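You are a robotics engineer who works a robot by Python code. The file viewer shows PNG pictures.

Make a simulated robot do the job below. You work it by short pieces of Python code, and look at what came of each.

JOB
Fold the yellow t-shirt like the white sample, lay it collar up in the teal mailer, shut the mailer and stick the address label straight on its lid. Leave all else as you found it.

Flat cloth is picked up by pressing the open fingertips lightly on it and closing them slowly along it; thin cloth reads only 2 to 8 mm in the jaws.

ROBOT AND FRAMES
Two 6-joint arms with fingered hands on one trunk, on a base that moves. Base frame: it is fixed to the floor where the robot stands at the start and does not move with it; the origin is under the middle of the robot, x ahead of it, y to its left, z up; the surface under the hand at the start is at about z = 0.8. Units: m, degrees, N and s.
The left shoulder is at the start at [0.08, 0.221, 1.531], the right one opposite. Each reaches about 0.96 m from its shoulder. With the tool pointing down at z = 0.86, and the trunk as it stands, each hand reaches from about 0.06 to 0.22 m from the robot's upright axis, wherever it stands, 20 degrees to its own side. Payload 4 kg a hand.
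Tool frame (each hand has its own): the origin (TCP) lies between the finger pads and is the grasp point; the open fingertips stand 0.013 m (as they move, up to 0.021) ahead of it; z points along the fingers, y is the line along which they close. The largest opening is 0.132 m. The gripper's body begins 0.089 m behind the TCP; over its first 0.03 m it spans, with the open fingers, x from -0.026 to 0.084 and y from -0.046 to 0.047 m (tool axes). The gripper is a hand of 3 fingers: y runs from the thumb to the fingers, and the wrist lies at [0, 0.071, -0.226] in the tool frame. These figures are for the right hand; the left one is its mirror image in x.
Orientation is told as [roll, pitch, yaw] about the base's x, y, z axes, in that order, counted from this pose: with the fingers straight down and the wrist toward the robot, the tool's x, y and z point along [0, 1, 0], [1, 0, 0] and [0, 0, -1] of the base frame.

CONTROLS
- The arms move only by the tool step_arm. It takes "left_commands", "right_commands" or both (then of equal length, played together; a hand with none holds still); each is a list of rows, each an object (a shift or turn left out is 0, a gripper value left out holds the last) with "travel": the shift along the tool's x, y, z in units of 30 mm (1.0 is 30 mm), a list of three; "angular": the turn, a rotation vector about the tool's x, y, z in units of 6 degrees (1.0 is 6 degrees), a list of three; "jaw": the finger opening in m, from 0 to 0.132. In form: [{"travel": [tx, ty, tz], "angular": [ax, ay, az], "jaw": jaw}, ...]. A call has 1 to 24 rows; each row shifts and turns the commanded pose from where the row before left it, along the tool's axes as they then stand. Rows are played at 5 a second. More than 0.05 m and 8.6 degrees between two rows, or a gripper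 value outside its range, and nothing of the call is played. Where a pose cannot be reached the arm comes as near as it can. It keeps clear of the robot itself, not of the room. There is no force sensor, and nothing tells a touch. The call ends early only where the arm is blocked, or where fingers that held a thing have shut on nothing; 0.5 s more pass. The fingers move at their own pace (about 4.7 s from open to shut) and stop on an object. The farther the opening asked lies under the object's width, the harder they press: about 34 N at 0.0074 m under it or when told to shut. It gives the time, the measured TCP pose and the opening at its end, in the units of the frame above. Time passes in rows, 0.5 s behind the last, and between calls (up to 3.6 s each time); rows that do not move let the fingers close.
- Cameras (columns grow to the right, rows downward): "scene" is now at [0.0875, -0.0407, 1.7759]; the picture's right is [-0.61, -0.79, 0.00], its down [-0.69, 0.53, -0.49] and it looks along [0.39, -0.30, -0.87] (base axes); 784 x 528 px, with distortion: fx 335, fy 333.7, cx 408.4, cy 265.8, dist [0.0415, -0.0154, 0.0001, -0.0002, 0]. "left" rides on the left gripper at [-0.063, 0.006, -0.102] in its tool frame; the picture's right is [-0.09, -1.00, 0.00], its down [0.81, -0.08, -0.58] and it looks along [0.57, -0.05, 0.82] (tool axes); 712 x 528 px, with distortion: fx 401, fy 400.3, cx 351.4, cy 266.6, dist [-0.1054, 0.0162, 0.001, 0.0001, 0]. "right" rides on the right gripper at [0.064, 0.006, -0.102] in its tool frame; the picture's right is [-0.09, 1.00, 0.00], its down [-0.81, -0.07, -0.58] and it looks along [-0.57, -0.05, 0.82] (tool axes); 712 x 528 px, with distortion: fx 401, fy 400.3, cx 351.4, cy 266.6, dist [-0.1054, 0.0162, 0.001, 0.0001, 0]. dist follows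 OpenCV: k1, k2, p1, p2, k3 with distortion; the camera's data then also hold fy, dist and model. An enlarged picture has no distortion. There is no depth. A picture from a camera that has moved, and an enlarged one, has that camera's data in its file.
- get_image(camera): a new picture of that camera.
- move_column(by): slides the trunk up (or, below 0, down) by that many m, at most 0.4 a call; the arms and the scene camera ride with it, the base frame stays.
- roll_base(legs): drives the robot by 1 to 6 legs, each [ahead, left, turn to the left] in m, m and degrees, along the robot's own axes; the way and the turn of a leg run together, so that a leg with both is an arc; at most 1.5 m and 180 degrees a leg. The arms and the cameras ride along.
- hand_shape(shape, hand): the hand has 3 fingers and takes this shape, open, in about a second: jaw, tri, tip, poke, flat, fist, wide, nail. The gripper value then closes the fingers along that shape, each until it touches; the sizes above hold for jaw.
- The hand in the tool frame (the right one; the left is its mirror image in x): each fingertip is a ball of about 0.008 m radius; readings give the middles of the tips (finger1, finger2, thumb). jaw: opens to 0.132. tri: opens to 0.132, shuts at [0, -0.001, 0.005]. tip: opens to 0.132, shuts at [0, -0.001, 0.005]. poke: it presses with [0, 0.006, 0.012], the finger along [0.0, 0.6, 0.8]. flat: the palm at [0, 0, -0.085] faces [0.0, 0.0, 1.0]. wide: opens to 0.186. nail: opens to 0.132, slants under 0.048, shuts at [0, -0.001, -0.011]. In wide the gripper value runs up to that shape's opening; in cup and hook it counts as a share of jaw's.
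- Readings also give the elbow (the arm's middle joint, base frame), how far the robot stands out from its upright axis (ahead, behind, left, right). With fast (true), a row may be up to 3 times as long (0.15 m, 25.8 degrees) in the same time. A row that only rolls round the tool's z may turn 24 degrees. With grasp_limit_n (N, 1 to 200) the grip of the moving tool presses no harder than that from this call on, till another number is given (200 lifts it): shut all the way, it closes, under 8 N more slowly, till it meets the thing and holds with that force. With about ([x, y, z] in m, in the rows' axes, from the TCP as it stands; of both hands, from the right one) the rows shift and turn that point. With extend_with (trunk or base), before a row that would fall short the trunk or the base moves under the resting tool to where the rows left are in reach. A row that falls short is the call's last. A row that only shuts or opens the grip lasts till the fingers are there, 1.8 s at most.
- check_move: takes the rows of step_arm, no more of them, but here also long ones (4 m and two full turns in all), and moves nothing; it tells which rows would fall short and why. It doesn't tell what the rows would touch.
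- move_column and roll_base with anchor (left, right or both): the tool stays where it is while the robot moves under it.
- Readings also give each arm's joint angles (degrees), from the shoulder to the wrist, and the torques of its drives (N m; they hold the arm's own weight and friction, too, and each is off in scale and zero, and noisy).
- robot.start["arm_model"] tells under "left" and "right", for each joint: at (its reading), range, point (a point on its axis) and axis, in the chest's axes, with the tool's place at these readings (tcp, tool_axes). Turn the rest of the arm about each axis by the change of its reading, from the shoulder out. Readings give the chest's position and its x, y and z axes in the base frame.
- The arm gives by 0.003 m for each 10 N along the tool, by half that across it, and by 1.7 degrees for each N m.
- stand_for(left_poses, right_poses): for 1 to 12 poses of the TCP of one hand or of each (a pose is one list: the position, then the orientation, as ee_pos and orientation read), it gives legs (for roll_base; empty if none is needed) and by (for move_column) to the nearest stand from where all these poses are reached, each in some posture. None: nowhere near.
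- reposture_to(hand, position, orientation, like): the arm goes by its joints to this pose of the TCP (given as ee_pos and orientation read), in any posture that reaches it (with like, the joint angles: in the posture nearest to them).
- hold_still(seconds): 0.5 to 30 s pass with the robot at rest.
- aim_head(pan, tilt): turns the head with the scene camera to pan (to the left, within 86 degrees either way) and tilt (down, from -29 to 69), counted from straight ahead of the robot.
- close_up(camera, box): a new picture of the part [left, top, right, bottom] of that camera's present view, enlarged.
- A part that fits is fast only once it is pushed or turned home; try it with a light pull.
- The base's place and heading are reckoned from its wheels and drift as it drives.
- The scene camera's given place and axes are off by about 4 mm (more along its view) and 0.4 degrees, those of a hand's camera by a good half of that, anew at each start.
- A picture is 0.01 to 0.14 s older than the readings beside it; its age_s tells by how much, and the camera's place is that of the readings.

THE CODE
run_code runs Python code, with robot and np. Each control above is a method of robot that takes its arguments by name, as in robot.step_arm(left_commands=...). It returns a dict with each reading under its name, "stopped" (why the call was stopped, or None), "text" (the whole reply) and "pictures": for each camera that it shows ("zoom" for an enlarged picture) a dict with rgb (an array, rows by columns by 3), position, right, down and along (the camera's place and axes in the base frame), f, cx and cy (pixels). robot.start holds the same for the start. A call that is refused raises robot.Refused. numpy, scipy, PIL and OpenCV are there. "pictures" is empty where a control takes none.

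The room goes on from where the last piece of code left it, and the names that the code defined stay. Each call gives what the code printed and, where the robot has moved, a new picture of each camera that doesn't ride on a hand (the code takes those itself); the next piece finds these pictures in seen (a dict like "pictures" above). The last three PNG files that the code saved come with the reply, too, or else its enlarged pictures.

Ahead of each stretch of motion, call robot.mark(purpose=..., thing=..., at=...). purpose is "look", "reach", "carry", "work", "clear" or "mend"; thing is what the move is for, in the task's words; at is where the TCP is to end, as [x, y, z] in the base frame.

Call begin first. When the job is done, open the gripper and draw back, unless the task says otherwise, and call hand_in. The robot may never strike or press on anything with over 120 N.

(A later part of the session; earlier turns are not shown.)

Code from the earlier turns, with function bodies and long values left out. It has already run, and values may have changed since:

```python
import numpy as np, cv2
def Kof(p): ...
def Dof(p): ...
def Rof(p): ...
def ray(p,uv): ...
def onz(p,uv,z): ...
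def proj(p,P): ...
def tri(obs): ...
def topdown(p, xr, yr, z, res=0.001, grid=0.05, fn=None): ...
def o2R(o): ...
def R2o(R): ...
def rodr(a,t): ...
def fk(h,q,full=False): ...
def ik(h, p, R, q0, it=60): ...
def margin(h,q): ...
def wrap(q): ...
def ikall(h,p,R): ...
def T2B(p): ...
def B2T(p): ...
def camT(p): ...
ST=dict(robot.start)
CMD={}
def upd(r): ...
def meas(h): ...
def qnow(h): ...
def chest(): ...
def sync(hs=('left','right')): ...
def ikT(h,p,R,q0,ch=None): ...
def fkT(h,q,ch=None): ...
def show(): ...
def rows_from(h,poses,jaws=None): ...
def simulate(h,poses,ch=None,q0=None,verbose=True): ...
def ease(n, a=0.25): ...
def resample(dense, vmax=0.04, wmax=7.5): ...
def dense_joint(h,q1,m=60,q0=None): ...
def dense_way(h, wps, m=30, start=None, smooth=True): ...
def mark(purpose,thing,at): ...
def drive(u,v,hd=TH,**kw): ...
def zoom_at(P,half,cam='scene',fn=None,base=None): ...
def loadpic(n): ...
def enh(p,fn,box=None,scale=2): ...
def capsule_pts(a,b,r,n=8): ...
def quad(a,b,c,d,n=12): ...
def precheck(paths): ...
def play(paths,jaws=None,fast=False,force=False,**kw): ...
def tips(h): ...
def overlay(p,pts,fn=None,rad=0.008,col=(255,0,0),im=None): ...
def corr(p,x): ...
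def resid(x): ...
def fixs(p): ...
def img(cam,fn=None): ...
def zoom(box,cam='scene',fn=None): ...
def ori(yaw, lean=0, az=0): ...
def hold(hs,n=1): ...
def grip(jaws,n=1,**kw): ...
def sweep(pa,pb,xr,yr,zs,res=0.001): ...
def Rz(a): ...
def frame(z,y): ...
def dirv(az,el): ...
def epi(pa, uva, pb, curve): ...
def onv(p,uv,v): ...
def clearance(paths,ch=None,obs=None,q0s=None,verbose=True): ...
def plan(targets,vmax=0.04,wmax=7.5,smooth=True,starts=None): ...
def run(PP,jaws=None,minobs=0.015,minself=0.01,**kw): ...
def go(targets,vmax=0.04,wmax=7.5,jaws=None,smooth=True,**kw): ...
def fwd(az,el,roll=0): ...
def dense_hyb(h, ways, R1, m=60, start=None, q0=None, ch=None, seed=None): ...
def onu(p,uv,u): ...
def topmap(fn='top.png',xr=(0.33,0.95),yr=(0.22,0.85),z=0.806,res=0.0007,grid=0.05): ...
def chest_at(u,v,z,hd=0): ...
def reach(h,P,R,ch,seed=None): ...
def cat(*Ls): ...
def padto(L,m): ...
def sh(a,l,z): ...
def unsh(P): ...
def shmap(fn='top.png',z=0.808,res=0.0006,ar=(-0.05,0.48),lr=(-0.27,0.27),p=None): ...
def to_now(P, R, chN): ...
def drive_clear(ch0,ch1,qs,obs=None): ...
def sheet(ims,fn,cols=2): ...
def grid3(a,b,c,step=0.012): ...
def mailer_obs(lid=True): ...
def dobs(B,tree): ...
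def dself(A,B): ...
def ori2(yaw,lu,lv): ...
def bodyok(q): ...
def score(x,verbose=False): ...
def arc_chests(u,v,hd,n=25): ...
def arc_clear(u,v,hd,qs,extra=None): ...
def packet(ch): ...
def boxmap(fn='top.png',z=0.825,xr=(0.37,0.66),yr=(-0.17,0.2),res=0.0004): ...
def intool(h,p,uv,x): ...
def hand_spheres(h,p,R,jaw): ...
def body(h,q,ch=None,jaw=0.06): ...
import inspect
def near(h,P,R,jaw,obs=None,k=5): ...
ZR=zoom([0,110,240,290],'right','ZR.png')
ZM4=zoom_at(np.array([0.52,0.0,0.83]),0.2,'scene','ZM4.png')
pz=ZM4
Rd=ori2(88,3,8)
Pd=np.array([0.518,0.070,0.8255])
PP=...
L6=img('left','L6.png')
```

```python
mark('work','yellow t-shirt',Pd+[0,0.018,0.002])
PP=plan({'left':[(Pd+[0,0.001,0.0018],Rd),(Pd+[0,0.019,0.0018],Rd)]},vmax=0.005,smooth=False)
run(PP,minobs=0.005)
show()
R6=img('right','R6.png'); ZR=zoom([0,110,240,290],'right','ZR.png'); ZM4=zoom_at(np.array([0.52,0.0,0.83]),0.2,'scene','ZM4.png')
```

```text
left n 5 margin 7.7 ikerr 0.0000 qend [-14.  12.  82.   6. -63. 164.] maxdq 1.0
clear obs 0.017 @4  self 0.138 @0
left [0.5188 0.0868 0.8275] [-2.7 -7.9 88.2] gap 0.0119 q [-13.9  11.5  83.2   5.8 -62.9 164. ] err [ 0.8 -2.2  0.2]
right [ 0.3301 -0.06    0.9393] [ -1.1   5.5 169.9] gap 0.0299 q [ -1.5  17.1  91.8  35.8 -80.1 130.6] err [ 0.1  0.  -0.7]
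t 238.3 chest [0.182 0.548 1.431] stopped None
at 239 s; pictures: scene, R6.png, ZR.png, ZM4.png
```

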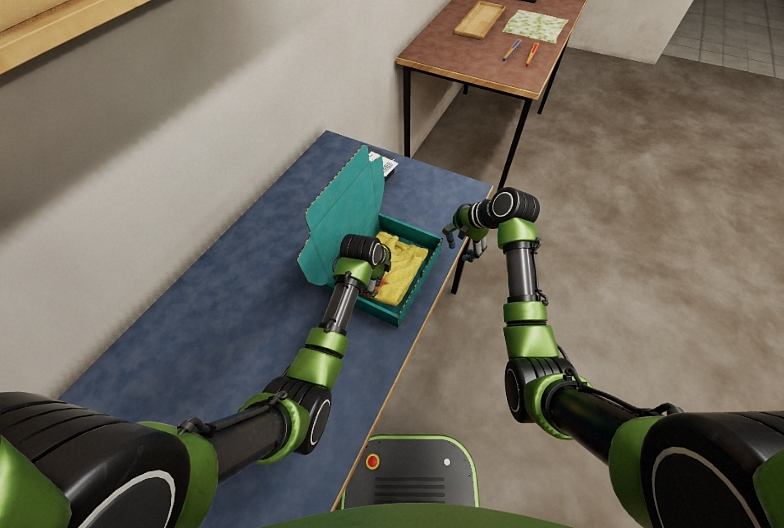

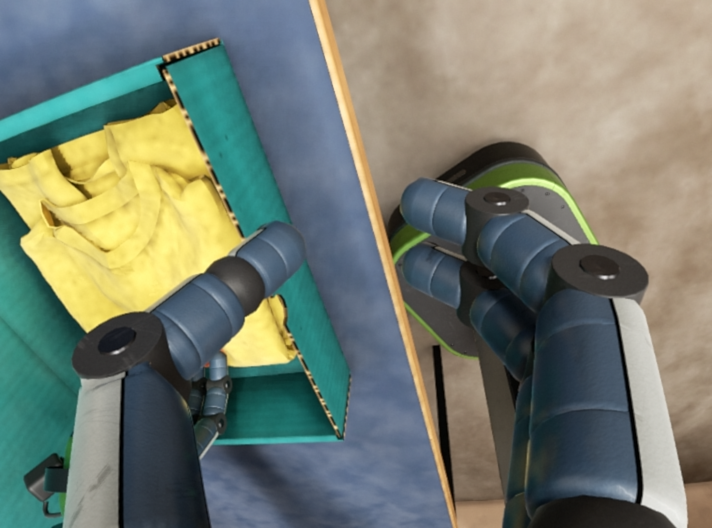

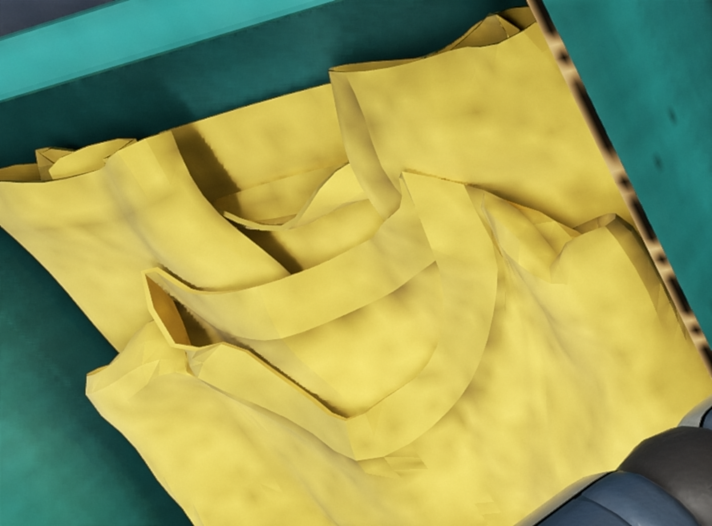

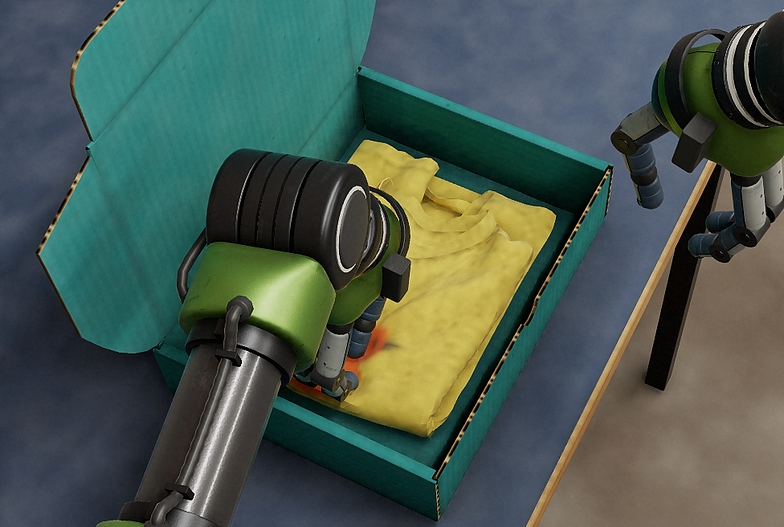

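```python
print('hem',[np.round(onz(ZR,p,0.815)[:2],4).tolist() for p in [(170,130),(100,170),(0,182),(250,103),(330,85),(330,70),(430,55),(525,28)]])
print('tip lo', onz(ZR,(403,172),0.827), 'tip hi', onz(ZR,(155,268),0.824),'back edge', onz(ZR,(295,273),0.824))
print('shoulder lo', onz(ZR,(470,186),0.824), onz(ZR,(560,225),0.822), onz(ZR,(612,215),0.824), 'hi', onz(ZR,(150,325),0.824), onz(ZR,(87,378),0.824))
print('front band outer', [np.round(onz(ZR,p,0.827)[:2],4).tolist() for p in [(495,270),(470,385),(360,460),(270,420),(190,372)]])
Rr=ori2(-180,0,0)
for P in [(0.518,-0.035,0.835),(0.518,-0.08,0.835)]:
    print(reach('right',np.array(P),Rr,chest()))
    near('right',np.array(P),Rr,0.09,k=3)
for j in (0.08,0.09,0.1):
    print(j,[ (np.round(c,4).tolist(),r) for c,r in hand_spheres('right',np.zeros(3),np.eye(3),j) if c[2]>-0.003])
```

```text
hem [[0.539, -0.0986], [0.565, -0.0946], [0.5945, -0.0984], [0.5143, -0.0992], [0.4922, -0.098], [0.4899, -0.1009], [0.4646, -0.0981], [0.44, -0.0978]]
tip lo [ 0.47787305 -0.07828991  0.827     ] tip hi [ 0.56078715 -0.07099244  0.824     ] back edge [ 0.52450275 -0.06138849  0.824     ]
shoulder lo [ 0.46639649 -0.07094478  0.824     ] [ 0.45157107 -0.05674058  0.822     ] [ 0.43656696 -0.05673028  0.824     ] hi [ 0.57522548 -0.05741552  0.824     ] [ 0.60720061 -0.04742437  0.824     ]
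front band outer [[0.4702, -0.0515], [0.4957, -0.0235], [0.5425, -0.008], [0.5597, -0.0254], [0.5713, -0.0437]]
(array([-20.05737942,  41.22275702,  35.82781262,  34.84148505,
       -51.62167881, 119.9553022 ]), np.float64(33.82781262471049))
(np.float64(0.0251), [0.0, -0.068, -0.047], 0.012, [0.622, -0.031, 0.887])
(np.float64(0.0303), [0.0, -0.065, -0.04], 0.009, [0.622, -0.031, 0.868])
(np.float64(0.0318), [0.0, -0.063, -0.032], 0.009, [0.622, -0.031, 0.868])
(array([-17.13640949,  48.12176021,  24.09888314,  36.38427147,
       -48.85374387, 115.05333052]), -99)
(np.float64(0.0196), [0.012, 0.063, -0.021], 0.0095, [0.453, -0.121, 0.855])
(np.float64(0.0198), [0.012, 0.063, -0.029], 0.0095, [0.453, -0.121, 0.868])
(np.float64(0.0199), [0.012, 0.063, -0.038], 0.0095, [0.453, -0.121, 0.868])
0.08 [([-0.012, 0.0517, -0.0008], 0.0082), ([-0.012, 0.048, 0.005], 0.0082), ([0.012, 0.0517, -0.0008], 0.0082), ([0.012, 0.048, 0.005], 0.0082), ([0.0, -0.048, 0.004], 0.009)]
0.09 [([-0.012, 0.0565, -0.0008], 0.0082), ([-0.012, 0.053, 0.005], 0.0082), ([0.012, 0.0565, -0.0008], 0.0082), ([0.012, 0.053, 0.005], 0.0082), ([0.0, -0.053, 0.004], 0.009)]
0.1 [([-0.012, 0.0613, -0.0008], 0.0082), ([-0.012, 0.058, 0.005], 0.0082), ([0.012, 0.0613, -0.0008], 0.0082), ([0.012, 0.058, 0.005], 0.0082), ([0.0, -0.058, 0.004], 0.009)]
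at 239 s; pictures: none, as the robot has not moved
```

```python
print(ST['trunk travel left (down, up)'])
for lv in (0,-5,-8,-12):
  for lu in (0,2):
    Rr=ori2(-180,lu,lv)
    print(lv,lu,[ (np.round(r[0]).tolist(),round(r[1],1)) for r in [reach('right',np.array(P),Rr,chest()) for P in [(0.518,-0.03,0.835),(0.518,-0.075,0.832)]]])
near('right',np.array((0.518,-0.075,0.832)),ori2(-180,0,-8),0.09,k=3)
```

```text
[-0.684, 0.156]
0 0 [([-20.0, 40.0, 38.0, 34.0, -52.0, 121.0], np.float64(36.0)), ([-17.0, 48.0, 24.0, 37.0, -48.0, 115.0], -99)]
0 2 [([-20.0, 39.0, 40.0, 36.0, -52.0, 120.0], np.float64(38.3)), ([-17.0, 48.0, 23.0, 40.0, -48.0, 112.0], -99)]
-5 0 [([-22.0, 36.0, 45.0, 30.0, -51.0, 123.0], np.float64(42.9)), ([-19.0, 50.0, 18.0, 38.0, -42.0, 110.0], np.float64(16.5))]
-5 2 [([-21.0, 35.0, 47.0, 32.0, -50.0, 121.0], np.float64(44.7)), ([-18.0, 46.0, 25.0, 39.0, -44.0, 110.0], np.float64(22.7))]
-8 0 [([-23.0, 34.0, 48.0, 27.0, -50.0, 124.0], np.float64(46.1)), ([-19.0, 45.0, 29.0, 33.0, -43.0, 114.0], np.float64(26.7))]
-8 2 [([-22.0, 33.0, 50.0, 29.0, -49.0, 122.0], np.float64(47.8)), ([-19.0, 43.0, 32.0, 35.0, -44.0, 112.0], np.float64(29.9))]
-12 0 [([-24.0, 32.0, 52.0, 24.0, -48.0, 125.0], np.float64(47.2)), ([-21.0, 41.0, 36.0, 29.0, -43.0, 116.0], np.float64(33.7))]
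-12 2 [([-23.0, 31.0, 53.0, 26.0, -47.0, 123.0], np.float64(49.0)), ([-20.0, 39.0, 38.0, 32.0, -43.0, 114.0], np.float64(36.1))]
(np.float64(0.0252), [0.012, 0.053, 0.005], 0.0082, [0.465, -0.121, 0.828])
(np.float64(0.0255), [0.0, -0.067, -0.047], 0.012, [0.622, -0.068, 0.887])
(np.float64(0.0267), [0.012, 0.063, -0.013], 0.0095, [0.453, -0.121, 0.841])
at 239 s; pictures: none, as the robot has not moved
```

```python
Rr=ori2(-180,0,-8)
Pr=np.array([0.518,-0.032,0.837])
Pl=np.array([0.518,0.125,0.90]); Rl=ori2(88,6,0)
mark('mend','shoulders of the yellow t-shirt',Pr)
PP=plan({'left':[(np.array([0.518,0.088,0.875]),ori2(88,4,5)),(Pl,Rl)],'right':[(np.array([0.46,-0.04,0.925]),ori2(-183,2,-5)),(np.array([0.518,-0.032,0.875]),Rr),(Pr,Rr)]},vmax=0.025,wmax=4)
print({h:len(PP[h]) for h in PP})
run(PP,jaws={'right':0.09,'left':0.035},minobs=0.01)
show(); print(tips('right'))
L6=img('left','L6.png'); R5=img('right','R5.png')
```

```text
Traceback (most recent call last):
  File "code135", line 5, in <module>
    PP=plan({'left':[(np.array([0.518,0.088,0.875]),ori2(88,4,5)),(Pl,Rl)],'right':[(np.array([0.46,-0.04,0.925]),ori2(-183,2,-5)),(np.array([0.518,-0.032,0.875]),Rr),(Pr,Rr)]},vmax=0.025,wmax=4)
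  File "code43", line 17, in plan
    return resample({h:dense_way(h,w,smooth=smooth,start=(starts or {}).get(h)) for h,w in targets.items()},vmax,wmax)
  File "code5", line 81, in resample
    c=np.maximum(c,np.maximum(d,w))
ValueError: operands could not be broadcast together with shapes (60,) (90,)
at 239 s; pictures: none, as the robot has not moved
```

```python
PP=plan({'left':[(np.array([0.518,0.088,0.875]),ori2(88,4,5)),(np.array([0.518,0.115,0.897]),Rl),(Pl,Rl)],'right':[(np.array([0.46,-0.04,0.925]),ori2(-183,2,-5)),(np.array([0.518,-0.032,0.875]),Rr),(Pr,Rr)]},vmax=0.025,wmax=4)
print({h:len(PP[h]) for h in PP})
run(PP,jaws={'right':0.09,'left':0.035},minobs=0.01)
show(); print(tips('right'))
L6=img('left','L6.png'); R5=img('right','R5.png')
```

```text
{'left': 12, 'right': 12}
left n 12 margin 7.5 ikerr 0.0000 qend [-14.   2. 106.   5. -68. 163.] maxdq 3.7
right n 12 margin 36.0 ikerr 0.0000 qend [-23.  34.  48.  27. -50. 124.] maxdq 6.4
clear obs 0.019 @0  self 0.028 @11
left [0.5191 0.1236 0.8988] [-5.8 -0.1 88.1] gap 0.0342 q [-13.5   1.8 105.8   5.  -67.6 163.5] err [ 1.1 -1.4 -1.2]
right [ 0.5188 -0.0323  0.8361] [  8.   -0.1 179.8] gap 0.0916 q [-22.7  33.7  49.4  26.7 -50.1 124.4] err [ 0.8 -0.3 -0.9]
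t 242.8 chest [0.183 0.548 1.431] stopped None
[[ 0.46579103 -0.04495071  0.83224589]
 [ 0.46596767 -0.02089997  0.82805769]
 [ 0.5735305  -0.03301956  0.83053023]]
at 243 s; pictures: scene, L6.png, R5.png
```

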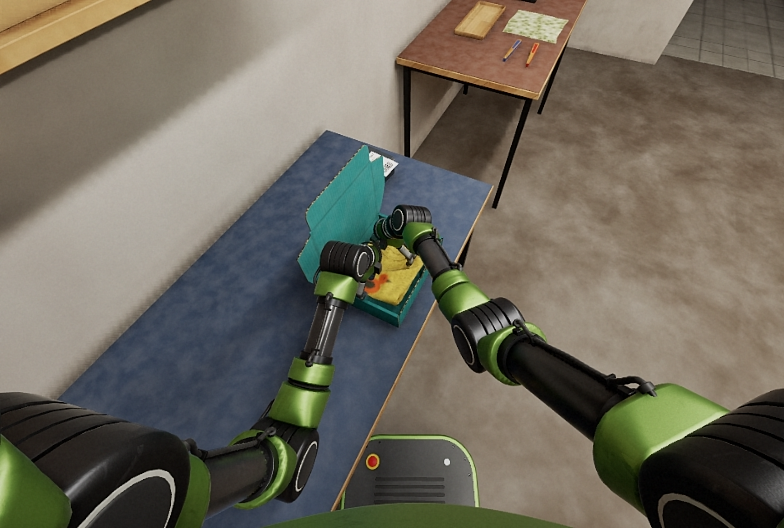

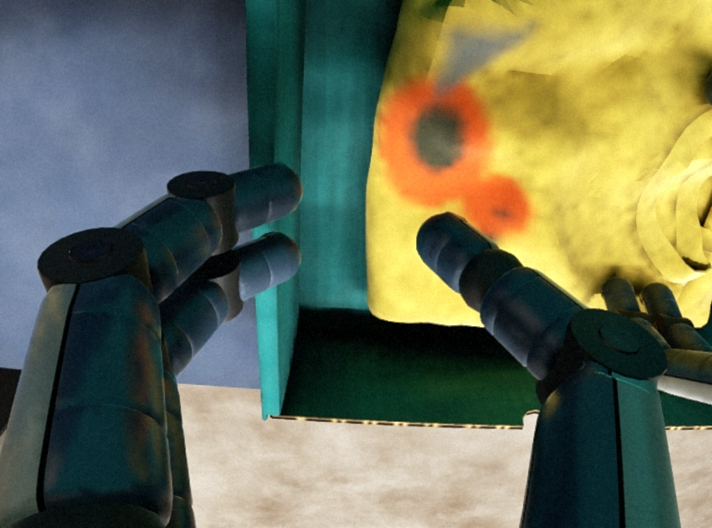

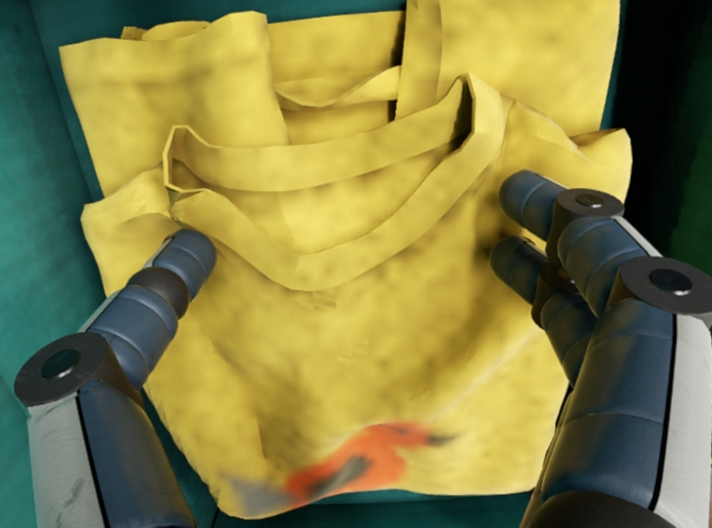

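```python
Rr=ori2(-180,1.0,-8)
Pr2=Pr+[0,0,-0.0045]
run(plan({'right':[(Pr2,Rr)]},vmax=0.005),minobs=0.01)
show(); print(tips('right'))
R5=img('right','R5.png')
```

```text
right n 1 margin 45.9 ikerr 0.0000 qend [-22.  34.  48.  29. -49. 122.] maxdq 0
clear obs 0.026 @0  self 0.022 @0
left [0.5185 0.1234 0.8992] [-5.8 -0.1 88.1] gap 0.0342 q [-13.6   1.8 105.9   5.  -67.6 163.5] err [ 0.5 -1.6 -0.8]
right [ 0.5181 -0.0327  0.8321] [  8.    1.  179.8] gap 0.0916 q [-22.3  33.3  49.2  28.2 -49.1 123.1] err [ 0.1 -0.7 -0.4]
t 243.6 chest [0.183 0.548 1.431] stopped None
[[ 0.46508386 -0.04539195  0.82722901]
 [ 0.46534089 -0.0213415   0.82304335]
 [ 0.57283642 -0.03346084  0.82758117]]
at 244 s; pictures: scene, R5.png
```

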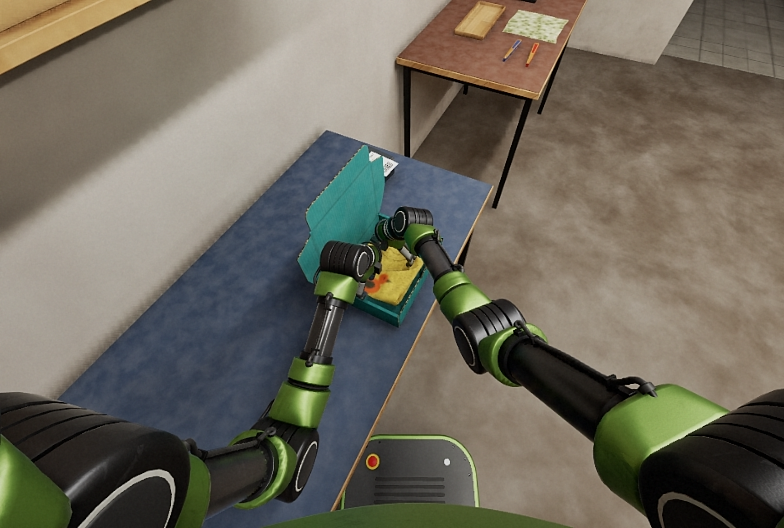

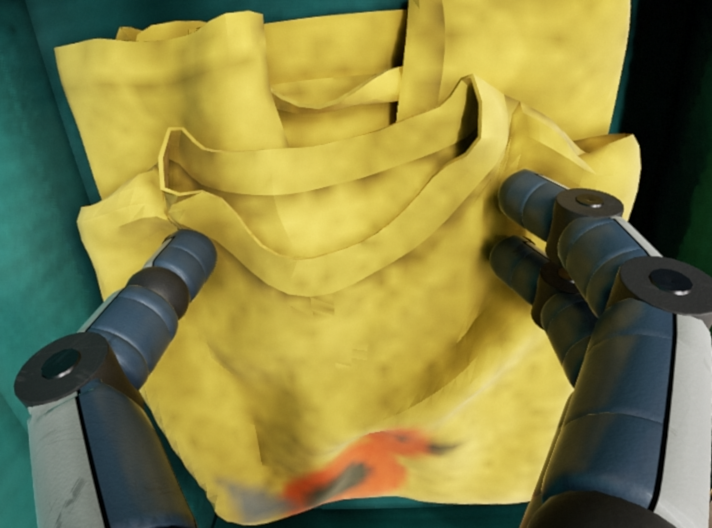

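```python
Rr=ori2(-180,-0.8,-8)
Pr2=np.array([0.518,-0.033,0.8312]); Pr3=Pr2+[0,-0.02,0]
mark('mend','shoulders of the yellow t-shirt',Pr3)
run(plan({'right':[(Pr2,Rr),(Pr3,Rr)]},vmax=0.005,smooth=False),minobs=0.01)
show(); print(tips('right'))
R5=img('right','R5.png'); L6=img('left','L6.png')
```

```text
right n 6 margin 36.5 ikerr 0.0000 qend [-21.  39.  38.  29. -47. 120.] maxdq 1.6
clear obs 0.025 @3  self 0.023 @0
left [0.5186 0.1235 0.8991] [-5.8 -0.1 88.1] gap 0.0342 q [-13.6   1.8 105.9   5.  -67.6 163.5] err [ 0.6 -1.5 -0.9]
right [ 0.5179 -0.0534  0.8302] [  8.   -1.  179.8] gap 0.0902 q [-21.3  38.4  40.2  28.2 -47.3 120.7] err [-0.1 -0.4 -1. ]
t 245.4 chest [0.183 0.548 1.431] stopped None
[[ 0.46474962 -0.0660845   0.82717896]
 [ 0.46486047 -0.04203353  0.82298982]
 [ 0.57167219 -0.05387054  0.82505908]]
at 246 s; pictures: scene, R5.png, L6.png
```

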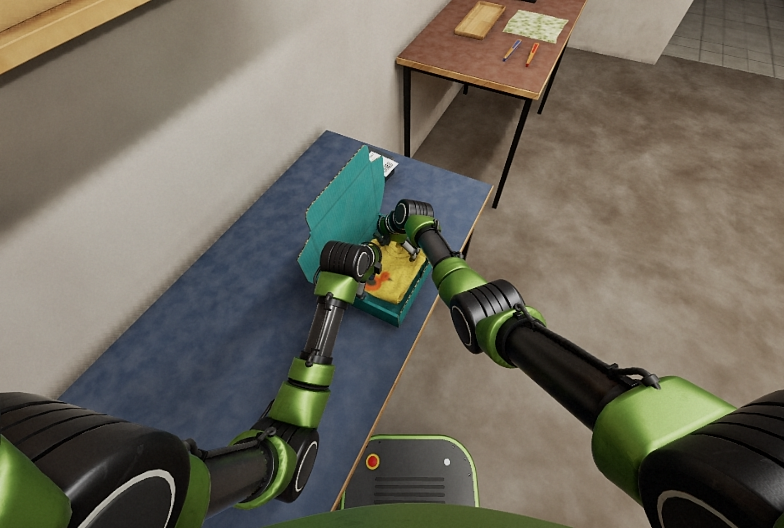

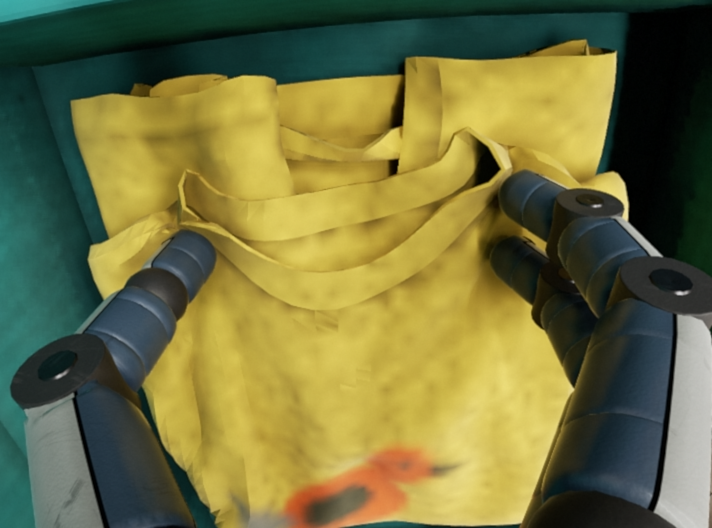

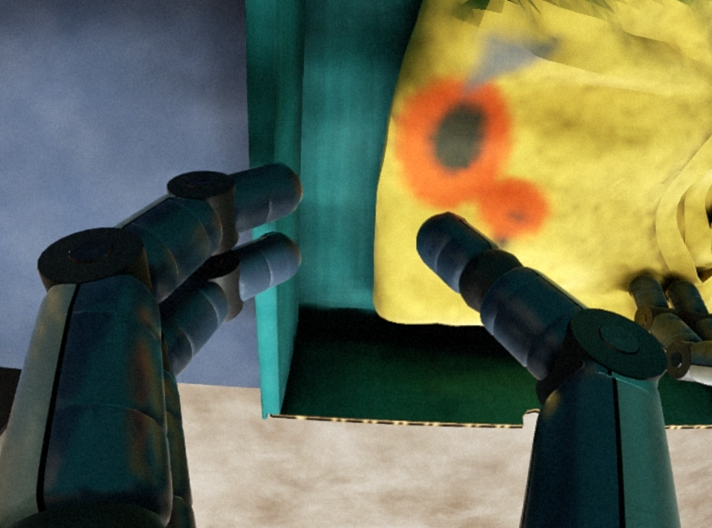

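```python
p=R5
print('hem',[np.round(onz(p,q,0.815)[:2],4).tolist() for q in [(72,100),(170,96),(275,80),(340,82),(405,58),(520,56),(616,54)]])
print('tip lo', onz(p,(466,128),0.827), 'tip hi', onz(p,(186,171),0.824),'back edge', onz(p,(320,192),0.824))
print('shoulder lo', onz(p,(540,150),0.824), onz(p,(610,172),0.824), 'hi', onz(p,(150,215),0.824), onz(p,(90,248),0.824))
print('fold', [np.round(onz(L6,q,0.817)[:2],4).tolist() for q in [(420,10),(388,110),(376,220),(375,310)]])
ZR=zoom([40,30,680,330],'right','ZR.png')
```

```text
hem [[0.5996, -0.1039], [0.5683, -0.1005], [0.5364, -0.1009], [0.5178, -0.0984], [0.4988, -0.1032], [0.4657, -0.1015], [0.4363, -0.1009]]
tip lo [ 0.48447664 -0.08404153  0.827     ] tip hi [ 0.56527392 -0.07942799  0.824     ] back edge [ 0.52673258 -0.06883887  0.824     ]
shoulder lo [ 0.46165567 -0.07578894  0.824     ] [ 0.43870282 -0.06770767  0.824     ] hi [ 0.58050137 -0.06729025  0.824     ] [ 0.60494718 -0.05850364  0.824     ]
fold [[0.5885, 0.0987], [0.5469, 0.1082], [0.4928, 0.109], [0.4366, 0.1046]]
at 247 s; pictures: ZR.png
```

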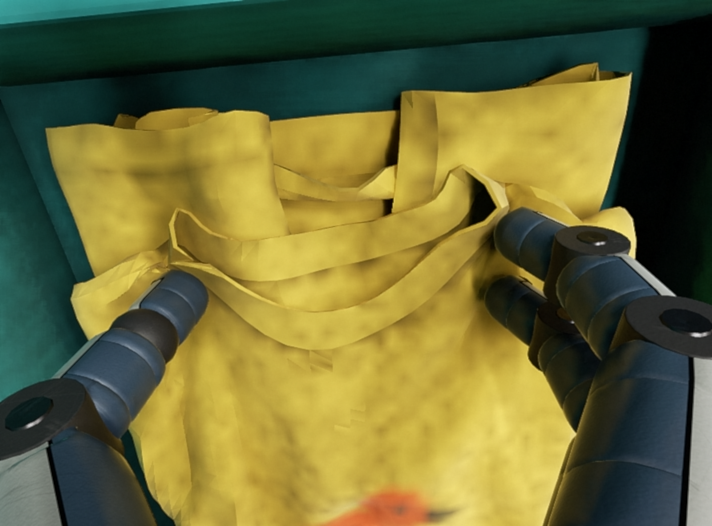

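```python
Pr4=Pr3+[0,-0.022,-0.0012]
mark('mend','shoulders of the yellow t-shirt',Pr4)
run(plan({'right':[(Pr3+[0,-0.003,-0.001],Rr),(Pr4,Rr)]},vmax=0.005,smooth=False),minobs=0.01)
show(); print(tips('right'))
R5=img('right','R5.png'); L6=img('left','L6.png')
```

```text
right n 6 margin 24.3 ikerr 0.0000 qend [-20.  46.  26.  33. -43. 114.] maxdq 2.7
clear obs 0.025 @5  self 0.044 @0
left [0.5187 0.1235 0.8991] [-5.8 -0.1 88.1] gap 0.0342 q [-13.6   1.8 105.9   5.  -67.6 163.5] err [ 0.7 -1.5 -0.9]
right [ 0.5184 -0.0753  0.8292] [  8.   -1.  179.8] gap 0.0902 q [-19.8  44.3  29.1  31.7 -43.5 115.3] err [ 0.4 -0.3 -0.8]
t 249.0 chest [0.183 0.548 1.431] stopped None
[[ 0.46528004 -0.08799063  0.82617896]
 [ 0.46539088 -0.06393967  0.82198982]
 [ 0.57340378 -0.07616306  0.82419281]]
at 249 s; pictures: scene, R5.png, L6.png
```

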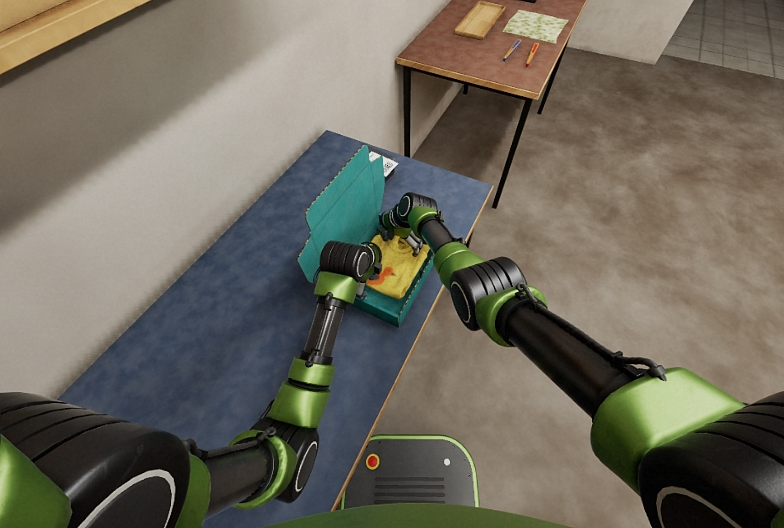

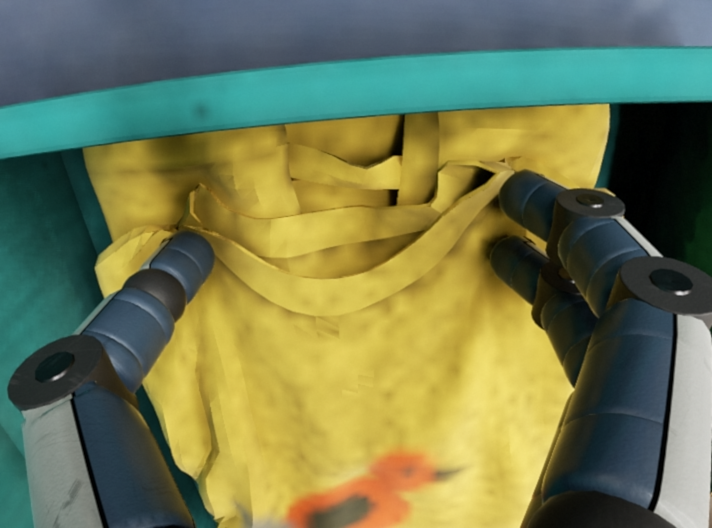

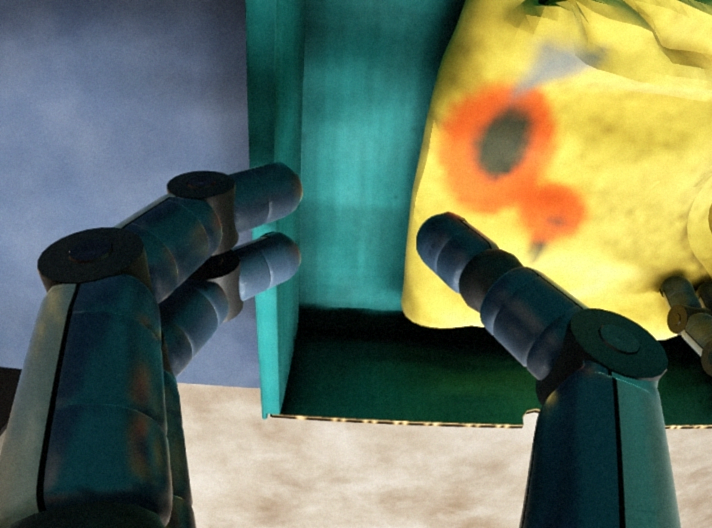

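```python
p=R5
print('tip lo', onz(p,(470,163),0.824), 'tip hi', onz(p,(200,185),0.824),'back edge', onz(p,(320,208),0.822))
print('shoulder hi', onz(p,(150,228),0.824), onz(p,(98,258),0.824))
print('hem seam strip', onz(p,(340,182),0.81), onz(R6 if False else p,(290,145),0.812))
print('fold', [np.round(onz(L6,q,0.817)[:2],4).tolist() for q in [(462,10),(430,100),(410,220),(404,305)]])
ZM4=zoom_at(np.array([0.52,-0.03,0.83]),0.15,'scene','ZM4.png')
```

```text
tip lo [ 0.48313472 -0.09557312  0.824     ] tip hi [ 0.56217256 -0.09685067  0.824     ] back edge [ 0.52796859 -0.08539391  0.822     ]
shoulder hi [ 0.58173248 -0.08523252  0.824     ] [ 0.60316978 -0.07691809  0.824     ]
hem seam strip [ 0.52164995 -0.08967753  0.81      ] [ 0.53571331 -0.1034709   0.812     ]
fold [[0.59, 0.0812], [0.5526, 0.0898], [0.4937, 0.0917], [0.441, 0.0883]]
at 249 s; pictures: ZM4.png
```

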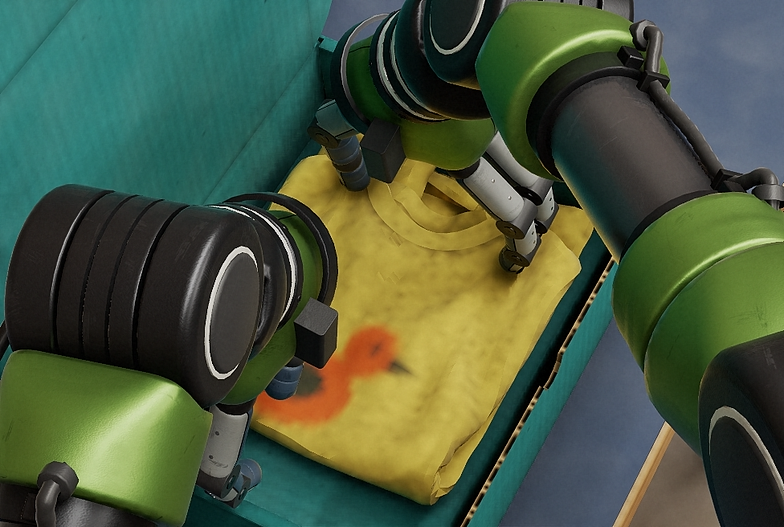

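```python
Rf=ori2(88,2,-8)
Pf=np.array([0.505,0.084,0.8235])
for c,r in hand_spheres('left',Pf,Rf,0.026):
    if (Rf.T@(np.array(c)-Pf))[2]>0.0: print(np.round(c,4),r)
near('left',Pf,Rf,0.026,k=3)
PP=plan({'left':[(np.array([0.508,0.09,0.87]),Rf),(Pf,Rf)]},vmax=0.018,wmax=4)
print(clearance(PP))
near('left',np.array([0.505,0.10,0.832]),ori2(88,2,8),0.005,k=2)
```

```text
[0.5179 0.1037 0.8161] 0.0082
[0.494  0.1045 0.8152] 0.0082
[0.5044 0.0627 0.8224] 0.009
(np.float64(0.0056), [0.012, 0.046, -0.046], 0.011, [0.49, 0.152, 0.868])
(np.float64(0.0059), [-0.012, 0.047, -0.046], 0.011, [0.514, 0.152, 0.868])
(np.float64(0.0095), [0.012, 0.041, -0.059], 0.011, [0.49, 0.152, 0.868])
left n 7 margin 8.5 ikerr 0.0000 qend [-14.   3.  90.  12. -46. 160.] maxdq 4.8
clear obs 0.002 @5  self 0.040 @2
{'obs': np.float64(0.002413981555090072), 'self': np.float64(0.04038082833919532), 'q': {'left': array([-13.52827459,   2.72113452,  90.08432609,  12.34618907,
       -46.14236791, 160.18003879]), 'right': array([-19.8,  44.3,  29.1,  31.7, -43.5, 115.3])}}
(np.float64(0.0116), [0.012, 0.037, -0.038], 0.0095, [0.49, 0.152, 0.868])
(np.float64(0.0119), [0.012, 0.041, -0.046], 0.011, [0.49, 0.152, 0.868])
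at 249 s; pictures: none, as the robot has not moved
```

```python
Pf=np.array([0.514,0.083,0.8242])
mark('mend','fold of the yellow t-shirt',Pf)
PP=plan({'left':[(np.array([0.515,0.084,0.872]),ori2(88,3,-5)),(Pf,Rf)]},vmax=0.018,wmax=4)
run(PP,jaws={'left':0.026},minobs=0.002)
show(); print(tips('left'))
L6=img('left','L6.png'); R5=img('right','R5.png')
```

```text
left n 7 margin 8.5 ikerr 0.0000 qend [-12.   3.  90.  14. -46. 159.] maxdq 4.4
clear obs 0.004 @5  self 0.033 @2
left [0.5144 0.0818 0.8235] [-2.   7.7 87.9] gap 0.0244 q [-12.3   3.1  90.   13.6 -46.7 158.7] err [ 0.4 -1.2 -0.7]
right [ 0.5186 -0.0752  0.8293] [  8.1  -1.  179.8] gap 0.0911 q [-19.8  44.3  29.2  31.7 -43.5 115.3] err [ 0.6 -0.2 -0.7]
t 250.8 chest [0.184 0.548 1.431] stopped None
[[0.5273548  0.10041653 0.8159041 ]
 [0.50349837 0.10202639 0.81536649]
 [0.51449849 0.05961193 0.82279756]]
at 251 s; pictures: scene, L6.png, R5.png
```

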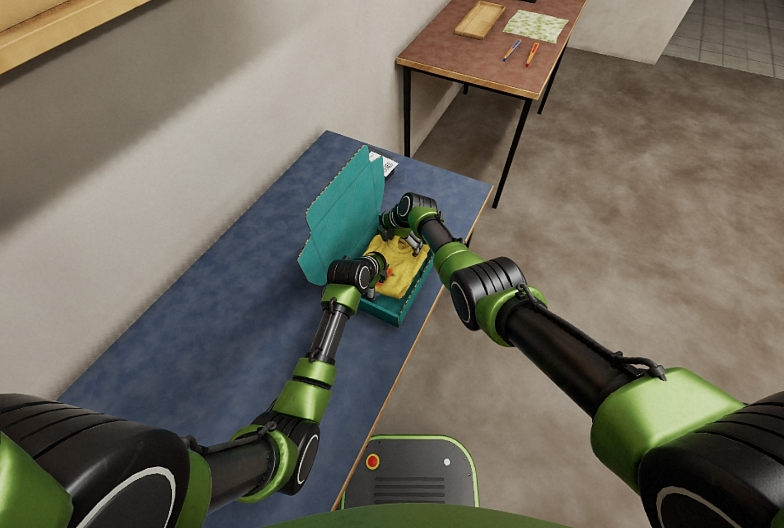

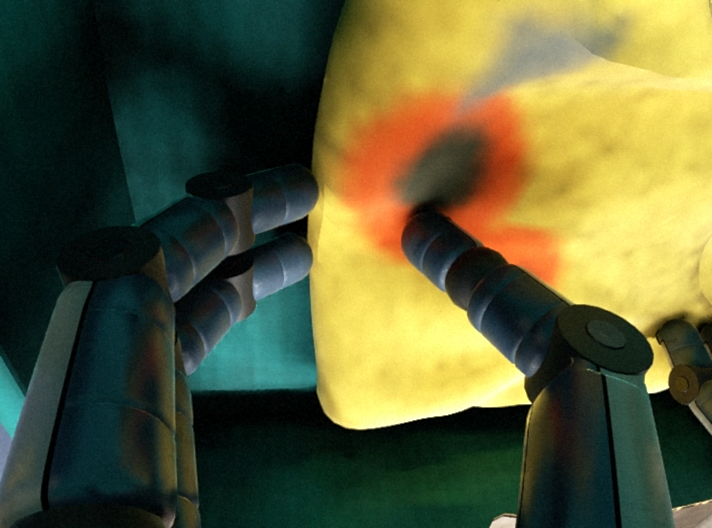

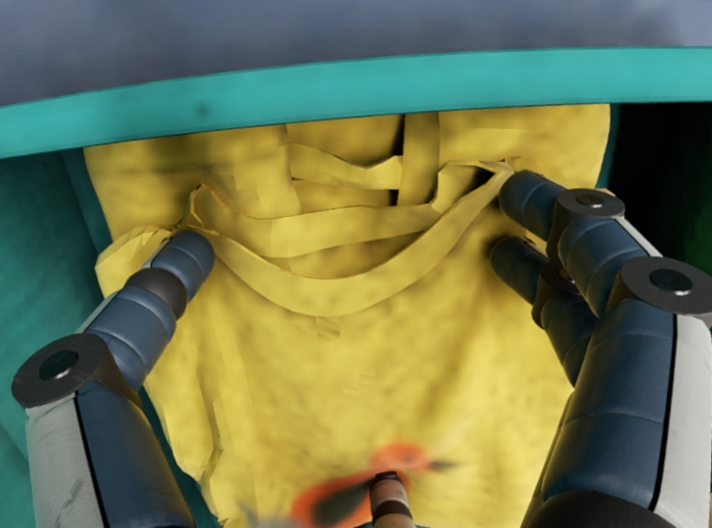

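```python
Rf2=ori2(88,2,-4)
Pf2=Pf+[0,0,-0.002]
path=[(Pf2,Rf2)]+[(Pf2+[0,-0.002*k,0],Rf2) for k in (1,2,3,4,4,4)]
mark('mend','fold of the yellow t-shirt',path[-1][0])
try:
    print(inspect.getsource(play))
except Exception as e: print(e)
print(type(PP['left']), PP['left'][0])
```

```text
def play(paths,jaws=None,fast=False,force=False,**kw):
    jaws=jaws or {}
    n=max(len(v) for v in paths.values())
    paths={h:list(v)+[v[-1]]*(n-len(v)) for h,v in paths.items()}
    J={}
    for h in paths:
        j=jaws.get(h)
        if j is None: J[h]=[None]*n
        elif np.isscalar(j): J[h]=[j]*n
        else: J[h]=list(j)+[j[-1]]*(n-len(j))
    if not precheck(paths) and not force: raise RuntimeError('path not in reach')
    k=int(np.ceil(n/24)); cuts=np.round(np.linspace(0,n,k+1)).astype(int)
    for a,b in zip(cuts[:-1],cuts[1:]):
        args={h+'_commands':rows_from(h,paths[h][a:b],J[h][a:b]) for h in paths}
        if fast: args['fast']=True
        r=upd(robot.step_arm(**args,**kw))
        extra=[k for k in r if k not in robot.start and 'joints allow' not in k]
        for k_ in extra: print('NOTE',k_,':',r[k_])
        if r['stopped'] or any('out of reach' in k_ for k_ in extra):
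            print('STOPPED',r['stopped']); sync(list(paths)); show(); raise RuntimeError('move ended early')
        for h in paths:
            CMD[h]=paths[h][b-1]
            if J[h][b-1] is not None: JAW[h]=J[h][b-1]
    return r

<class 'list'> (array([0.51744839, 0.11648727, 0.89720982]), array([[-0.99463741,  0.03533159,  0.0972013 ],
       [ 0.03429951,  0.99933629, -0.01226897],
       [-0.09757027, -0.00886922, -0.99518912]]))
at 251 s; pictures: none, as the robot has not moved
```

```python
play({'left':path},jaws={'left':[0.026,0.021,0.016,0.0,0.0,0.0,0.0]},grasp_limit_n=14)
show(); print(tips('left'))
L6=img('left','L6.png'); R5=img('right','R5.png')
```

```text
left [0.514  0.074  0.8214] [-2.   3.8 87.9] gap 0.011 q [-13.1   6.4  86.6  11.2 -50.3 160.8] err [ 0.  -1.  -0.8]
right [ 0.5185 -0.0754  0.8293] [  8.1  -1.  179.8] gap 0.0905 q [-19.8  44.3  29.1  31.7 -43.5 115.3] err [ 0.5 -0.4 -0.7]
t 253.1 chest [0.183 0.548 1.431] stopped None
[[0.52615872 0.08395526 0.81851222]
 [0.50300065 0.082887   0.81833233]
 [0.51291768 0.06481486 0.82047944]]
at 254 s; pictures: scene, L6.png, R5.png
```

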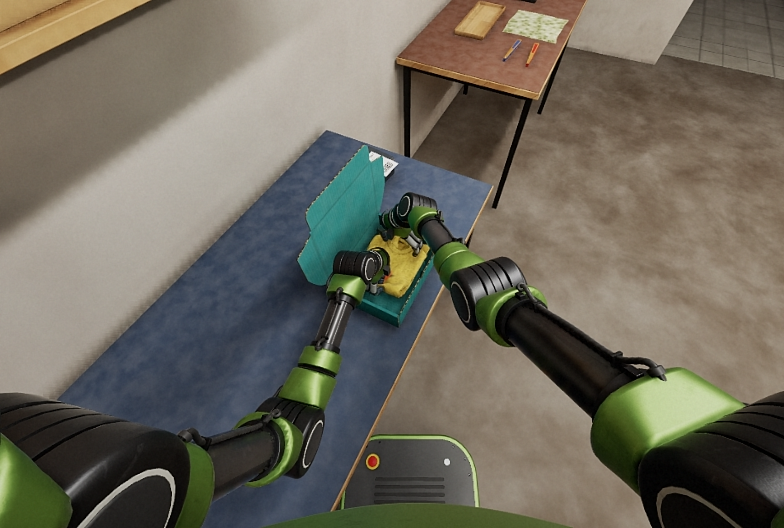

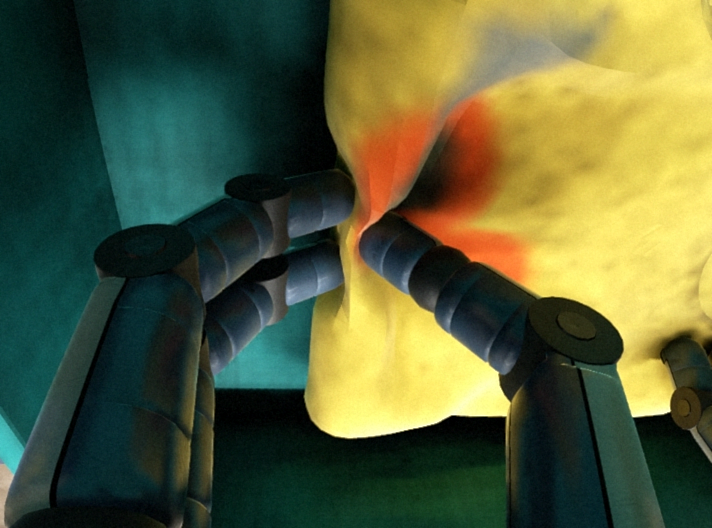

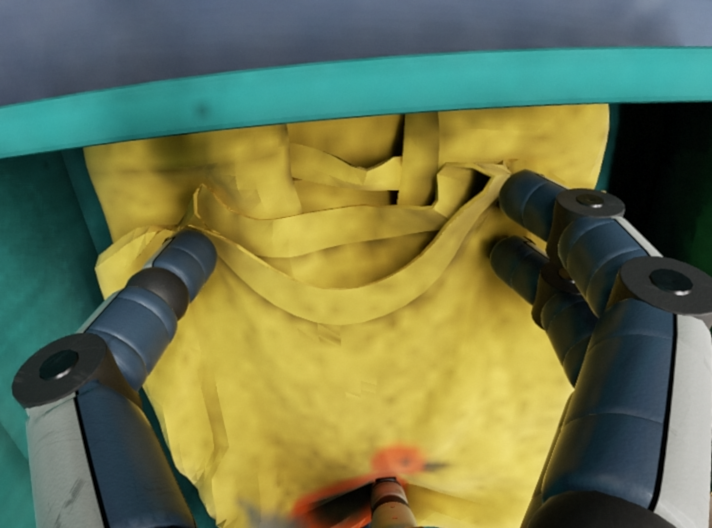

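```python
Pl0=CMD['left'][0].copy()
Pl1=np.array([0.514,0.103,0.831]); Rl1=ori2(88,2,8)
mark('mend','yellow t-shirt',Pl1)
PP=plan({'left':[(Pl0+[0,0,0.0005],Rf2),(Pl0+[0,0.008,0.007],ori2(88,2,0)),(Pl1,Rl1)],
         'right':[(np.array([0.518,-0.075,0.862]),Rr),(np.array([0.51,-0.07,0.885]),ori2(-180,2,-8)),(np.array([0.49,-0.06,0.915]),ori2(-180,4,-6))]},vmax=0.012,wmax=2.0)
run(PP,minobs=0.004)
show()
L6=img('left','L6.png'); R5=img('right','R5.png')
```

```text
left n 11 margin 7.9 ikerr 0.0000 qend [-14.  10.  86.   7. -64. 164.] maxdq 2.6
right n 11 margin 27.3 ikerr 0.0000 qend [-17.  31.  66.  31. -64. 125.] maxdq 6.0
clear obs 0.010 @10  self 0.053 @0
left [0.514  0.1014 0.8305] [-1.6 -8.  87.9] gap 0.007 q [-13.7   9.3  86.7   6.8 -64.6 164. ] err [-0.  -1.6 -0.5]
right [ 0.4898 -0.0603  0.9145] [   6.     3.8 -179.9] gap 0.0905 q [-17.   30.7  66.9  30.2 -64.5 125.5] err [-0.2 -0.3 -0.5]
t 256.4 chest [0.183 0.548 1.431] stopped None
at 257 s; pictures: scene, L6.png, R5.png
```

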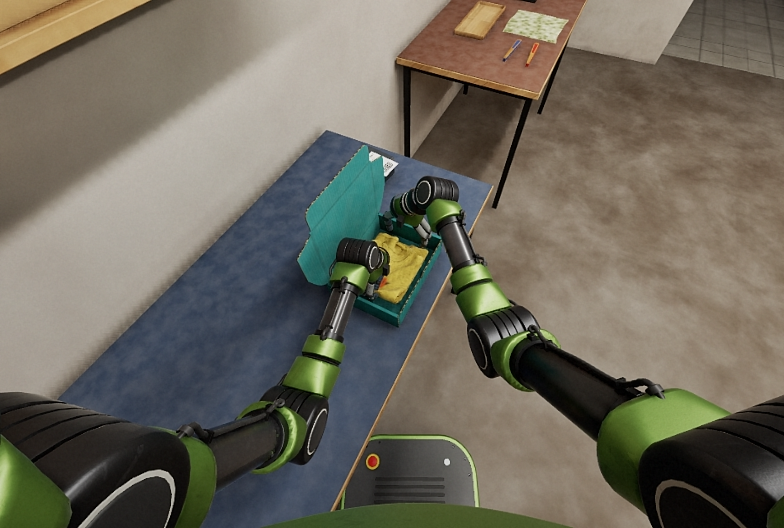

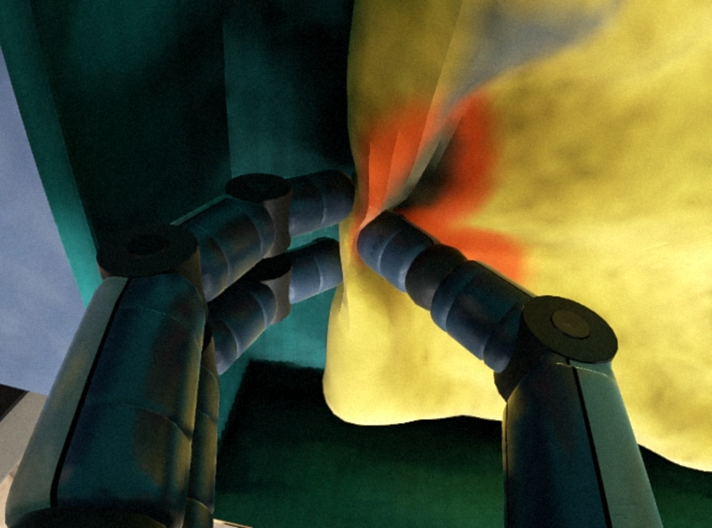

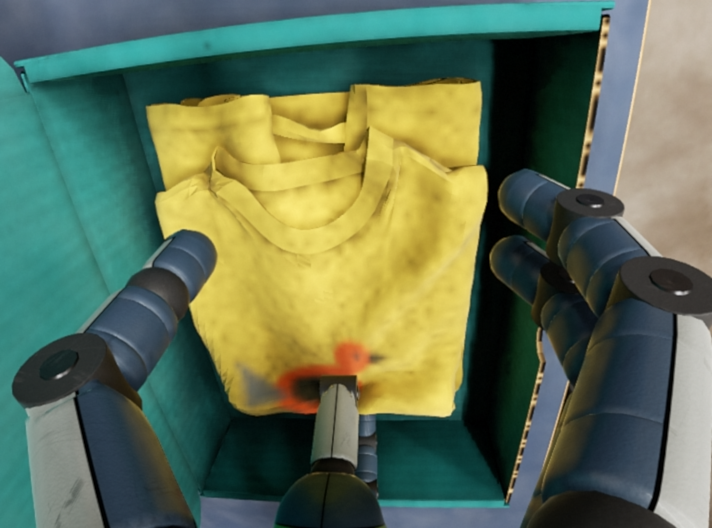

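```python
Pl2=np.array([0.50,0.10,0.93])
mark('clear','yellow t-shirt',Pl2)
Rl2=ori2(88,3,8)
path=[(Pl1,Rl1),(Pl1+[0,0,0.001],Rl1),(Pl1+[0,-0.001,0.003],ori2(88,2,9)),(Pl1+[0,-0.001,0.008],ori2(88,2,10)),(Pl1+[0,-0.001,0.018],ori2(88,2,10)),(Pl1+[0,0,0.035],ori2(88,2,9)),(Pl1+[-0.003,0,0.06],Rl2),(Pl1+[-0.008,-0.002,0.085],Rl2),(Pl2,Rl2)]
print(clearance({'left':path}))
play({'left':path},jaws={'left':[0.022]*4+[0.03]})
show()
L6=img('left','L6.png'); R5=img('right','R5.png')
```

```text
left n 9 margin 4.3 ikerr 0.0000 qend [-16.  11. 100.   4. -80. 168.] maxdq 4.5
clear obs 0.010 @0  self 0.041 @8
{'obs': np.float64(0.009552313446778931), 'self': np.float64(0.04067855854001972), 'q': {'left': array([-15.96443342,  11.42812592, 100.44356841,   4.07565664,
       -80.11578014, 167.68301975]), 'right': array([-17. ,  30.7,  66.9,  30.2, -64.5, 125.5])}}
left [0.4996 0.0986 0.9292] [-2.5 -8.1 88.1] gap 0.0293 q [-16.   11.2 100.8   4.2 -80.2 167.8] err [-0.4 -1.4 -0.8]
right [ 0.4899 -0.0603  0.9147] [   6.     3.8 -179.9] gap 0.0905 q [-17.   30.7  66.9  30.2 -64.5 125.6] err [-0.1 -0.3 -0.3]
t 259.4 chest [0.183 0.548 1.431] stopped None
at 259 s; pictures: scene, L6.png, R5.png
```

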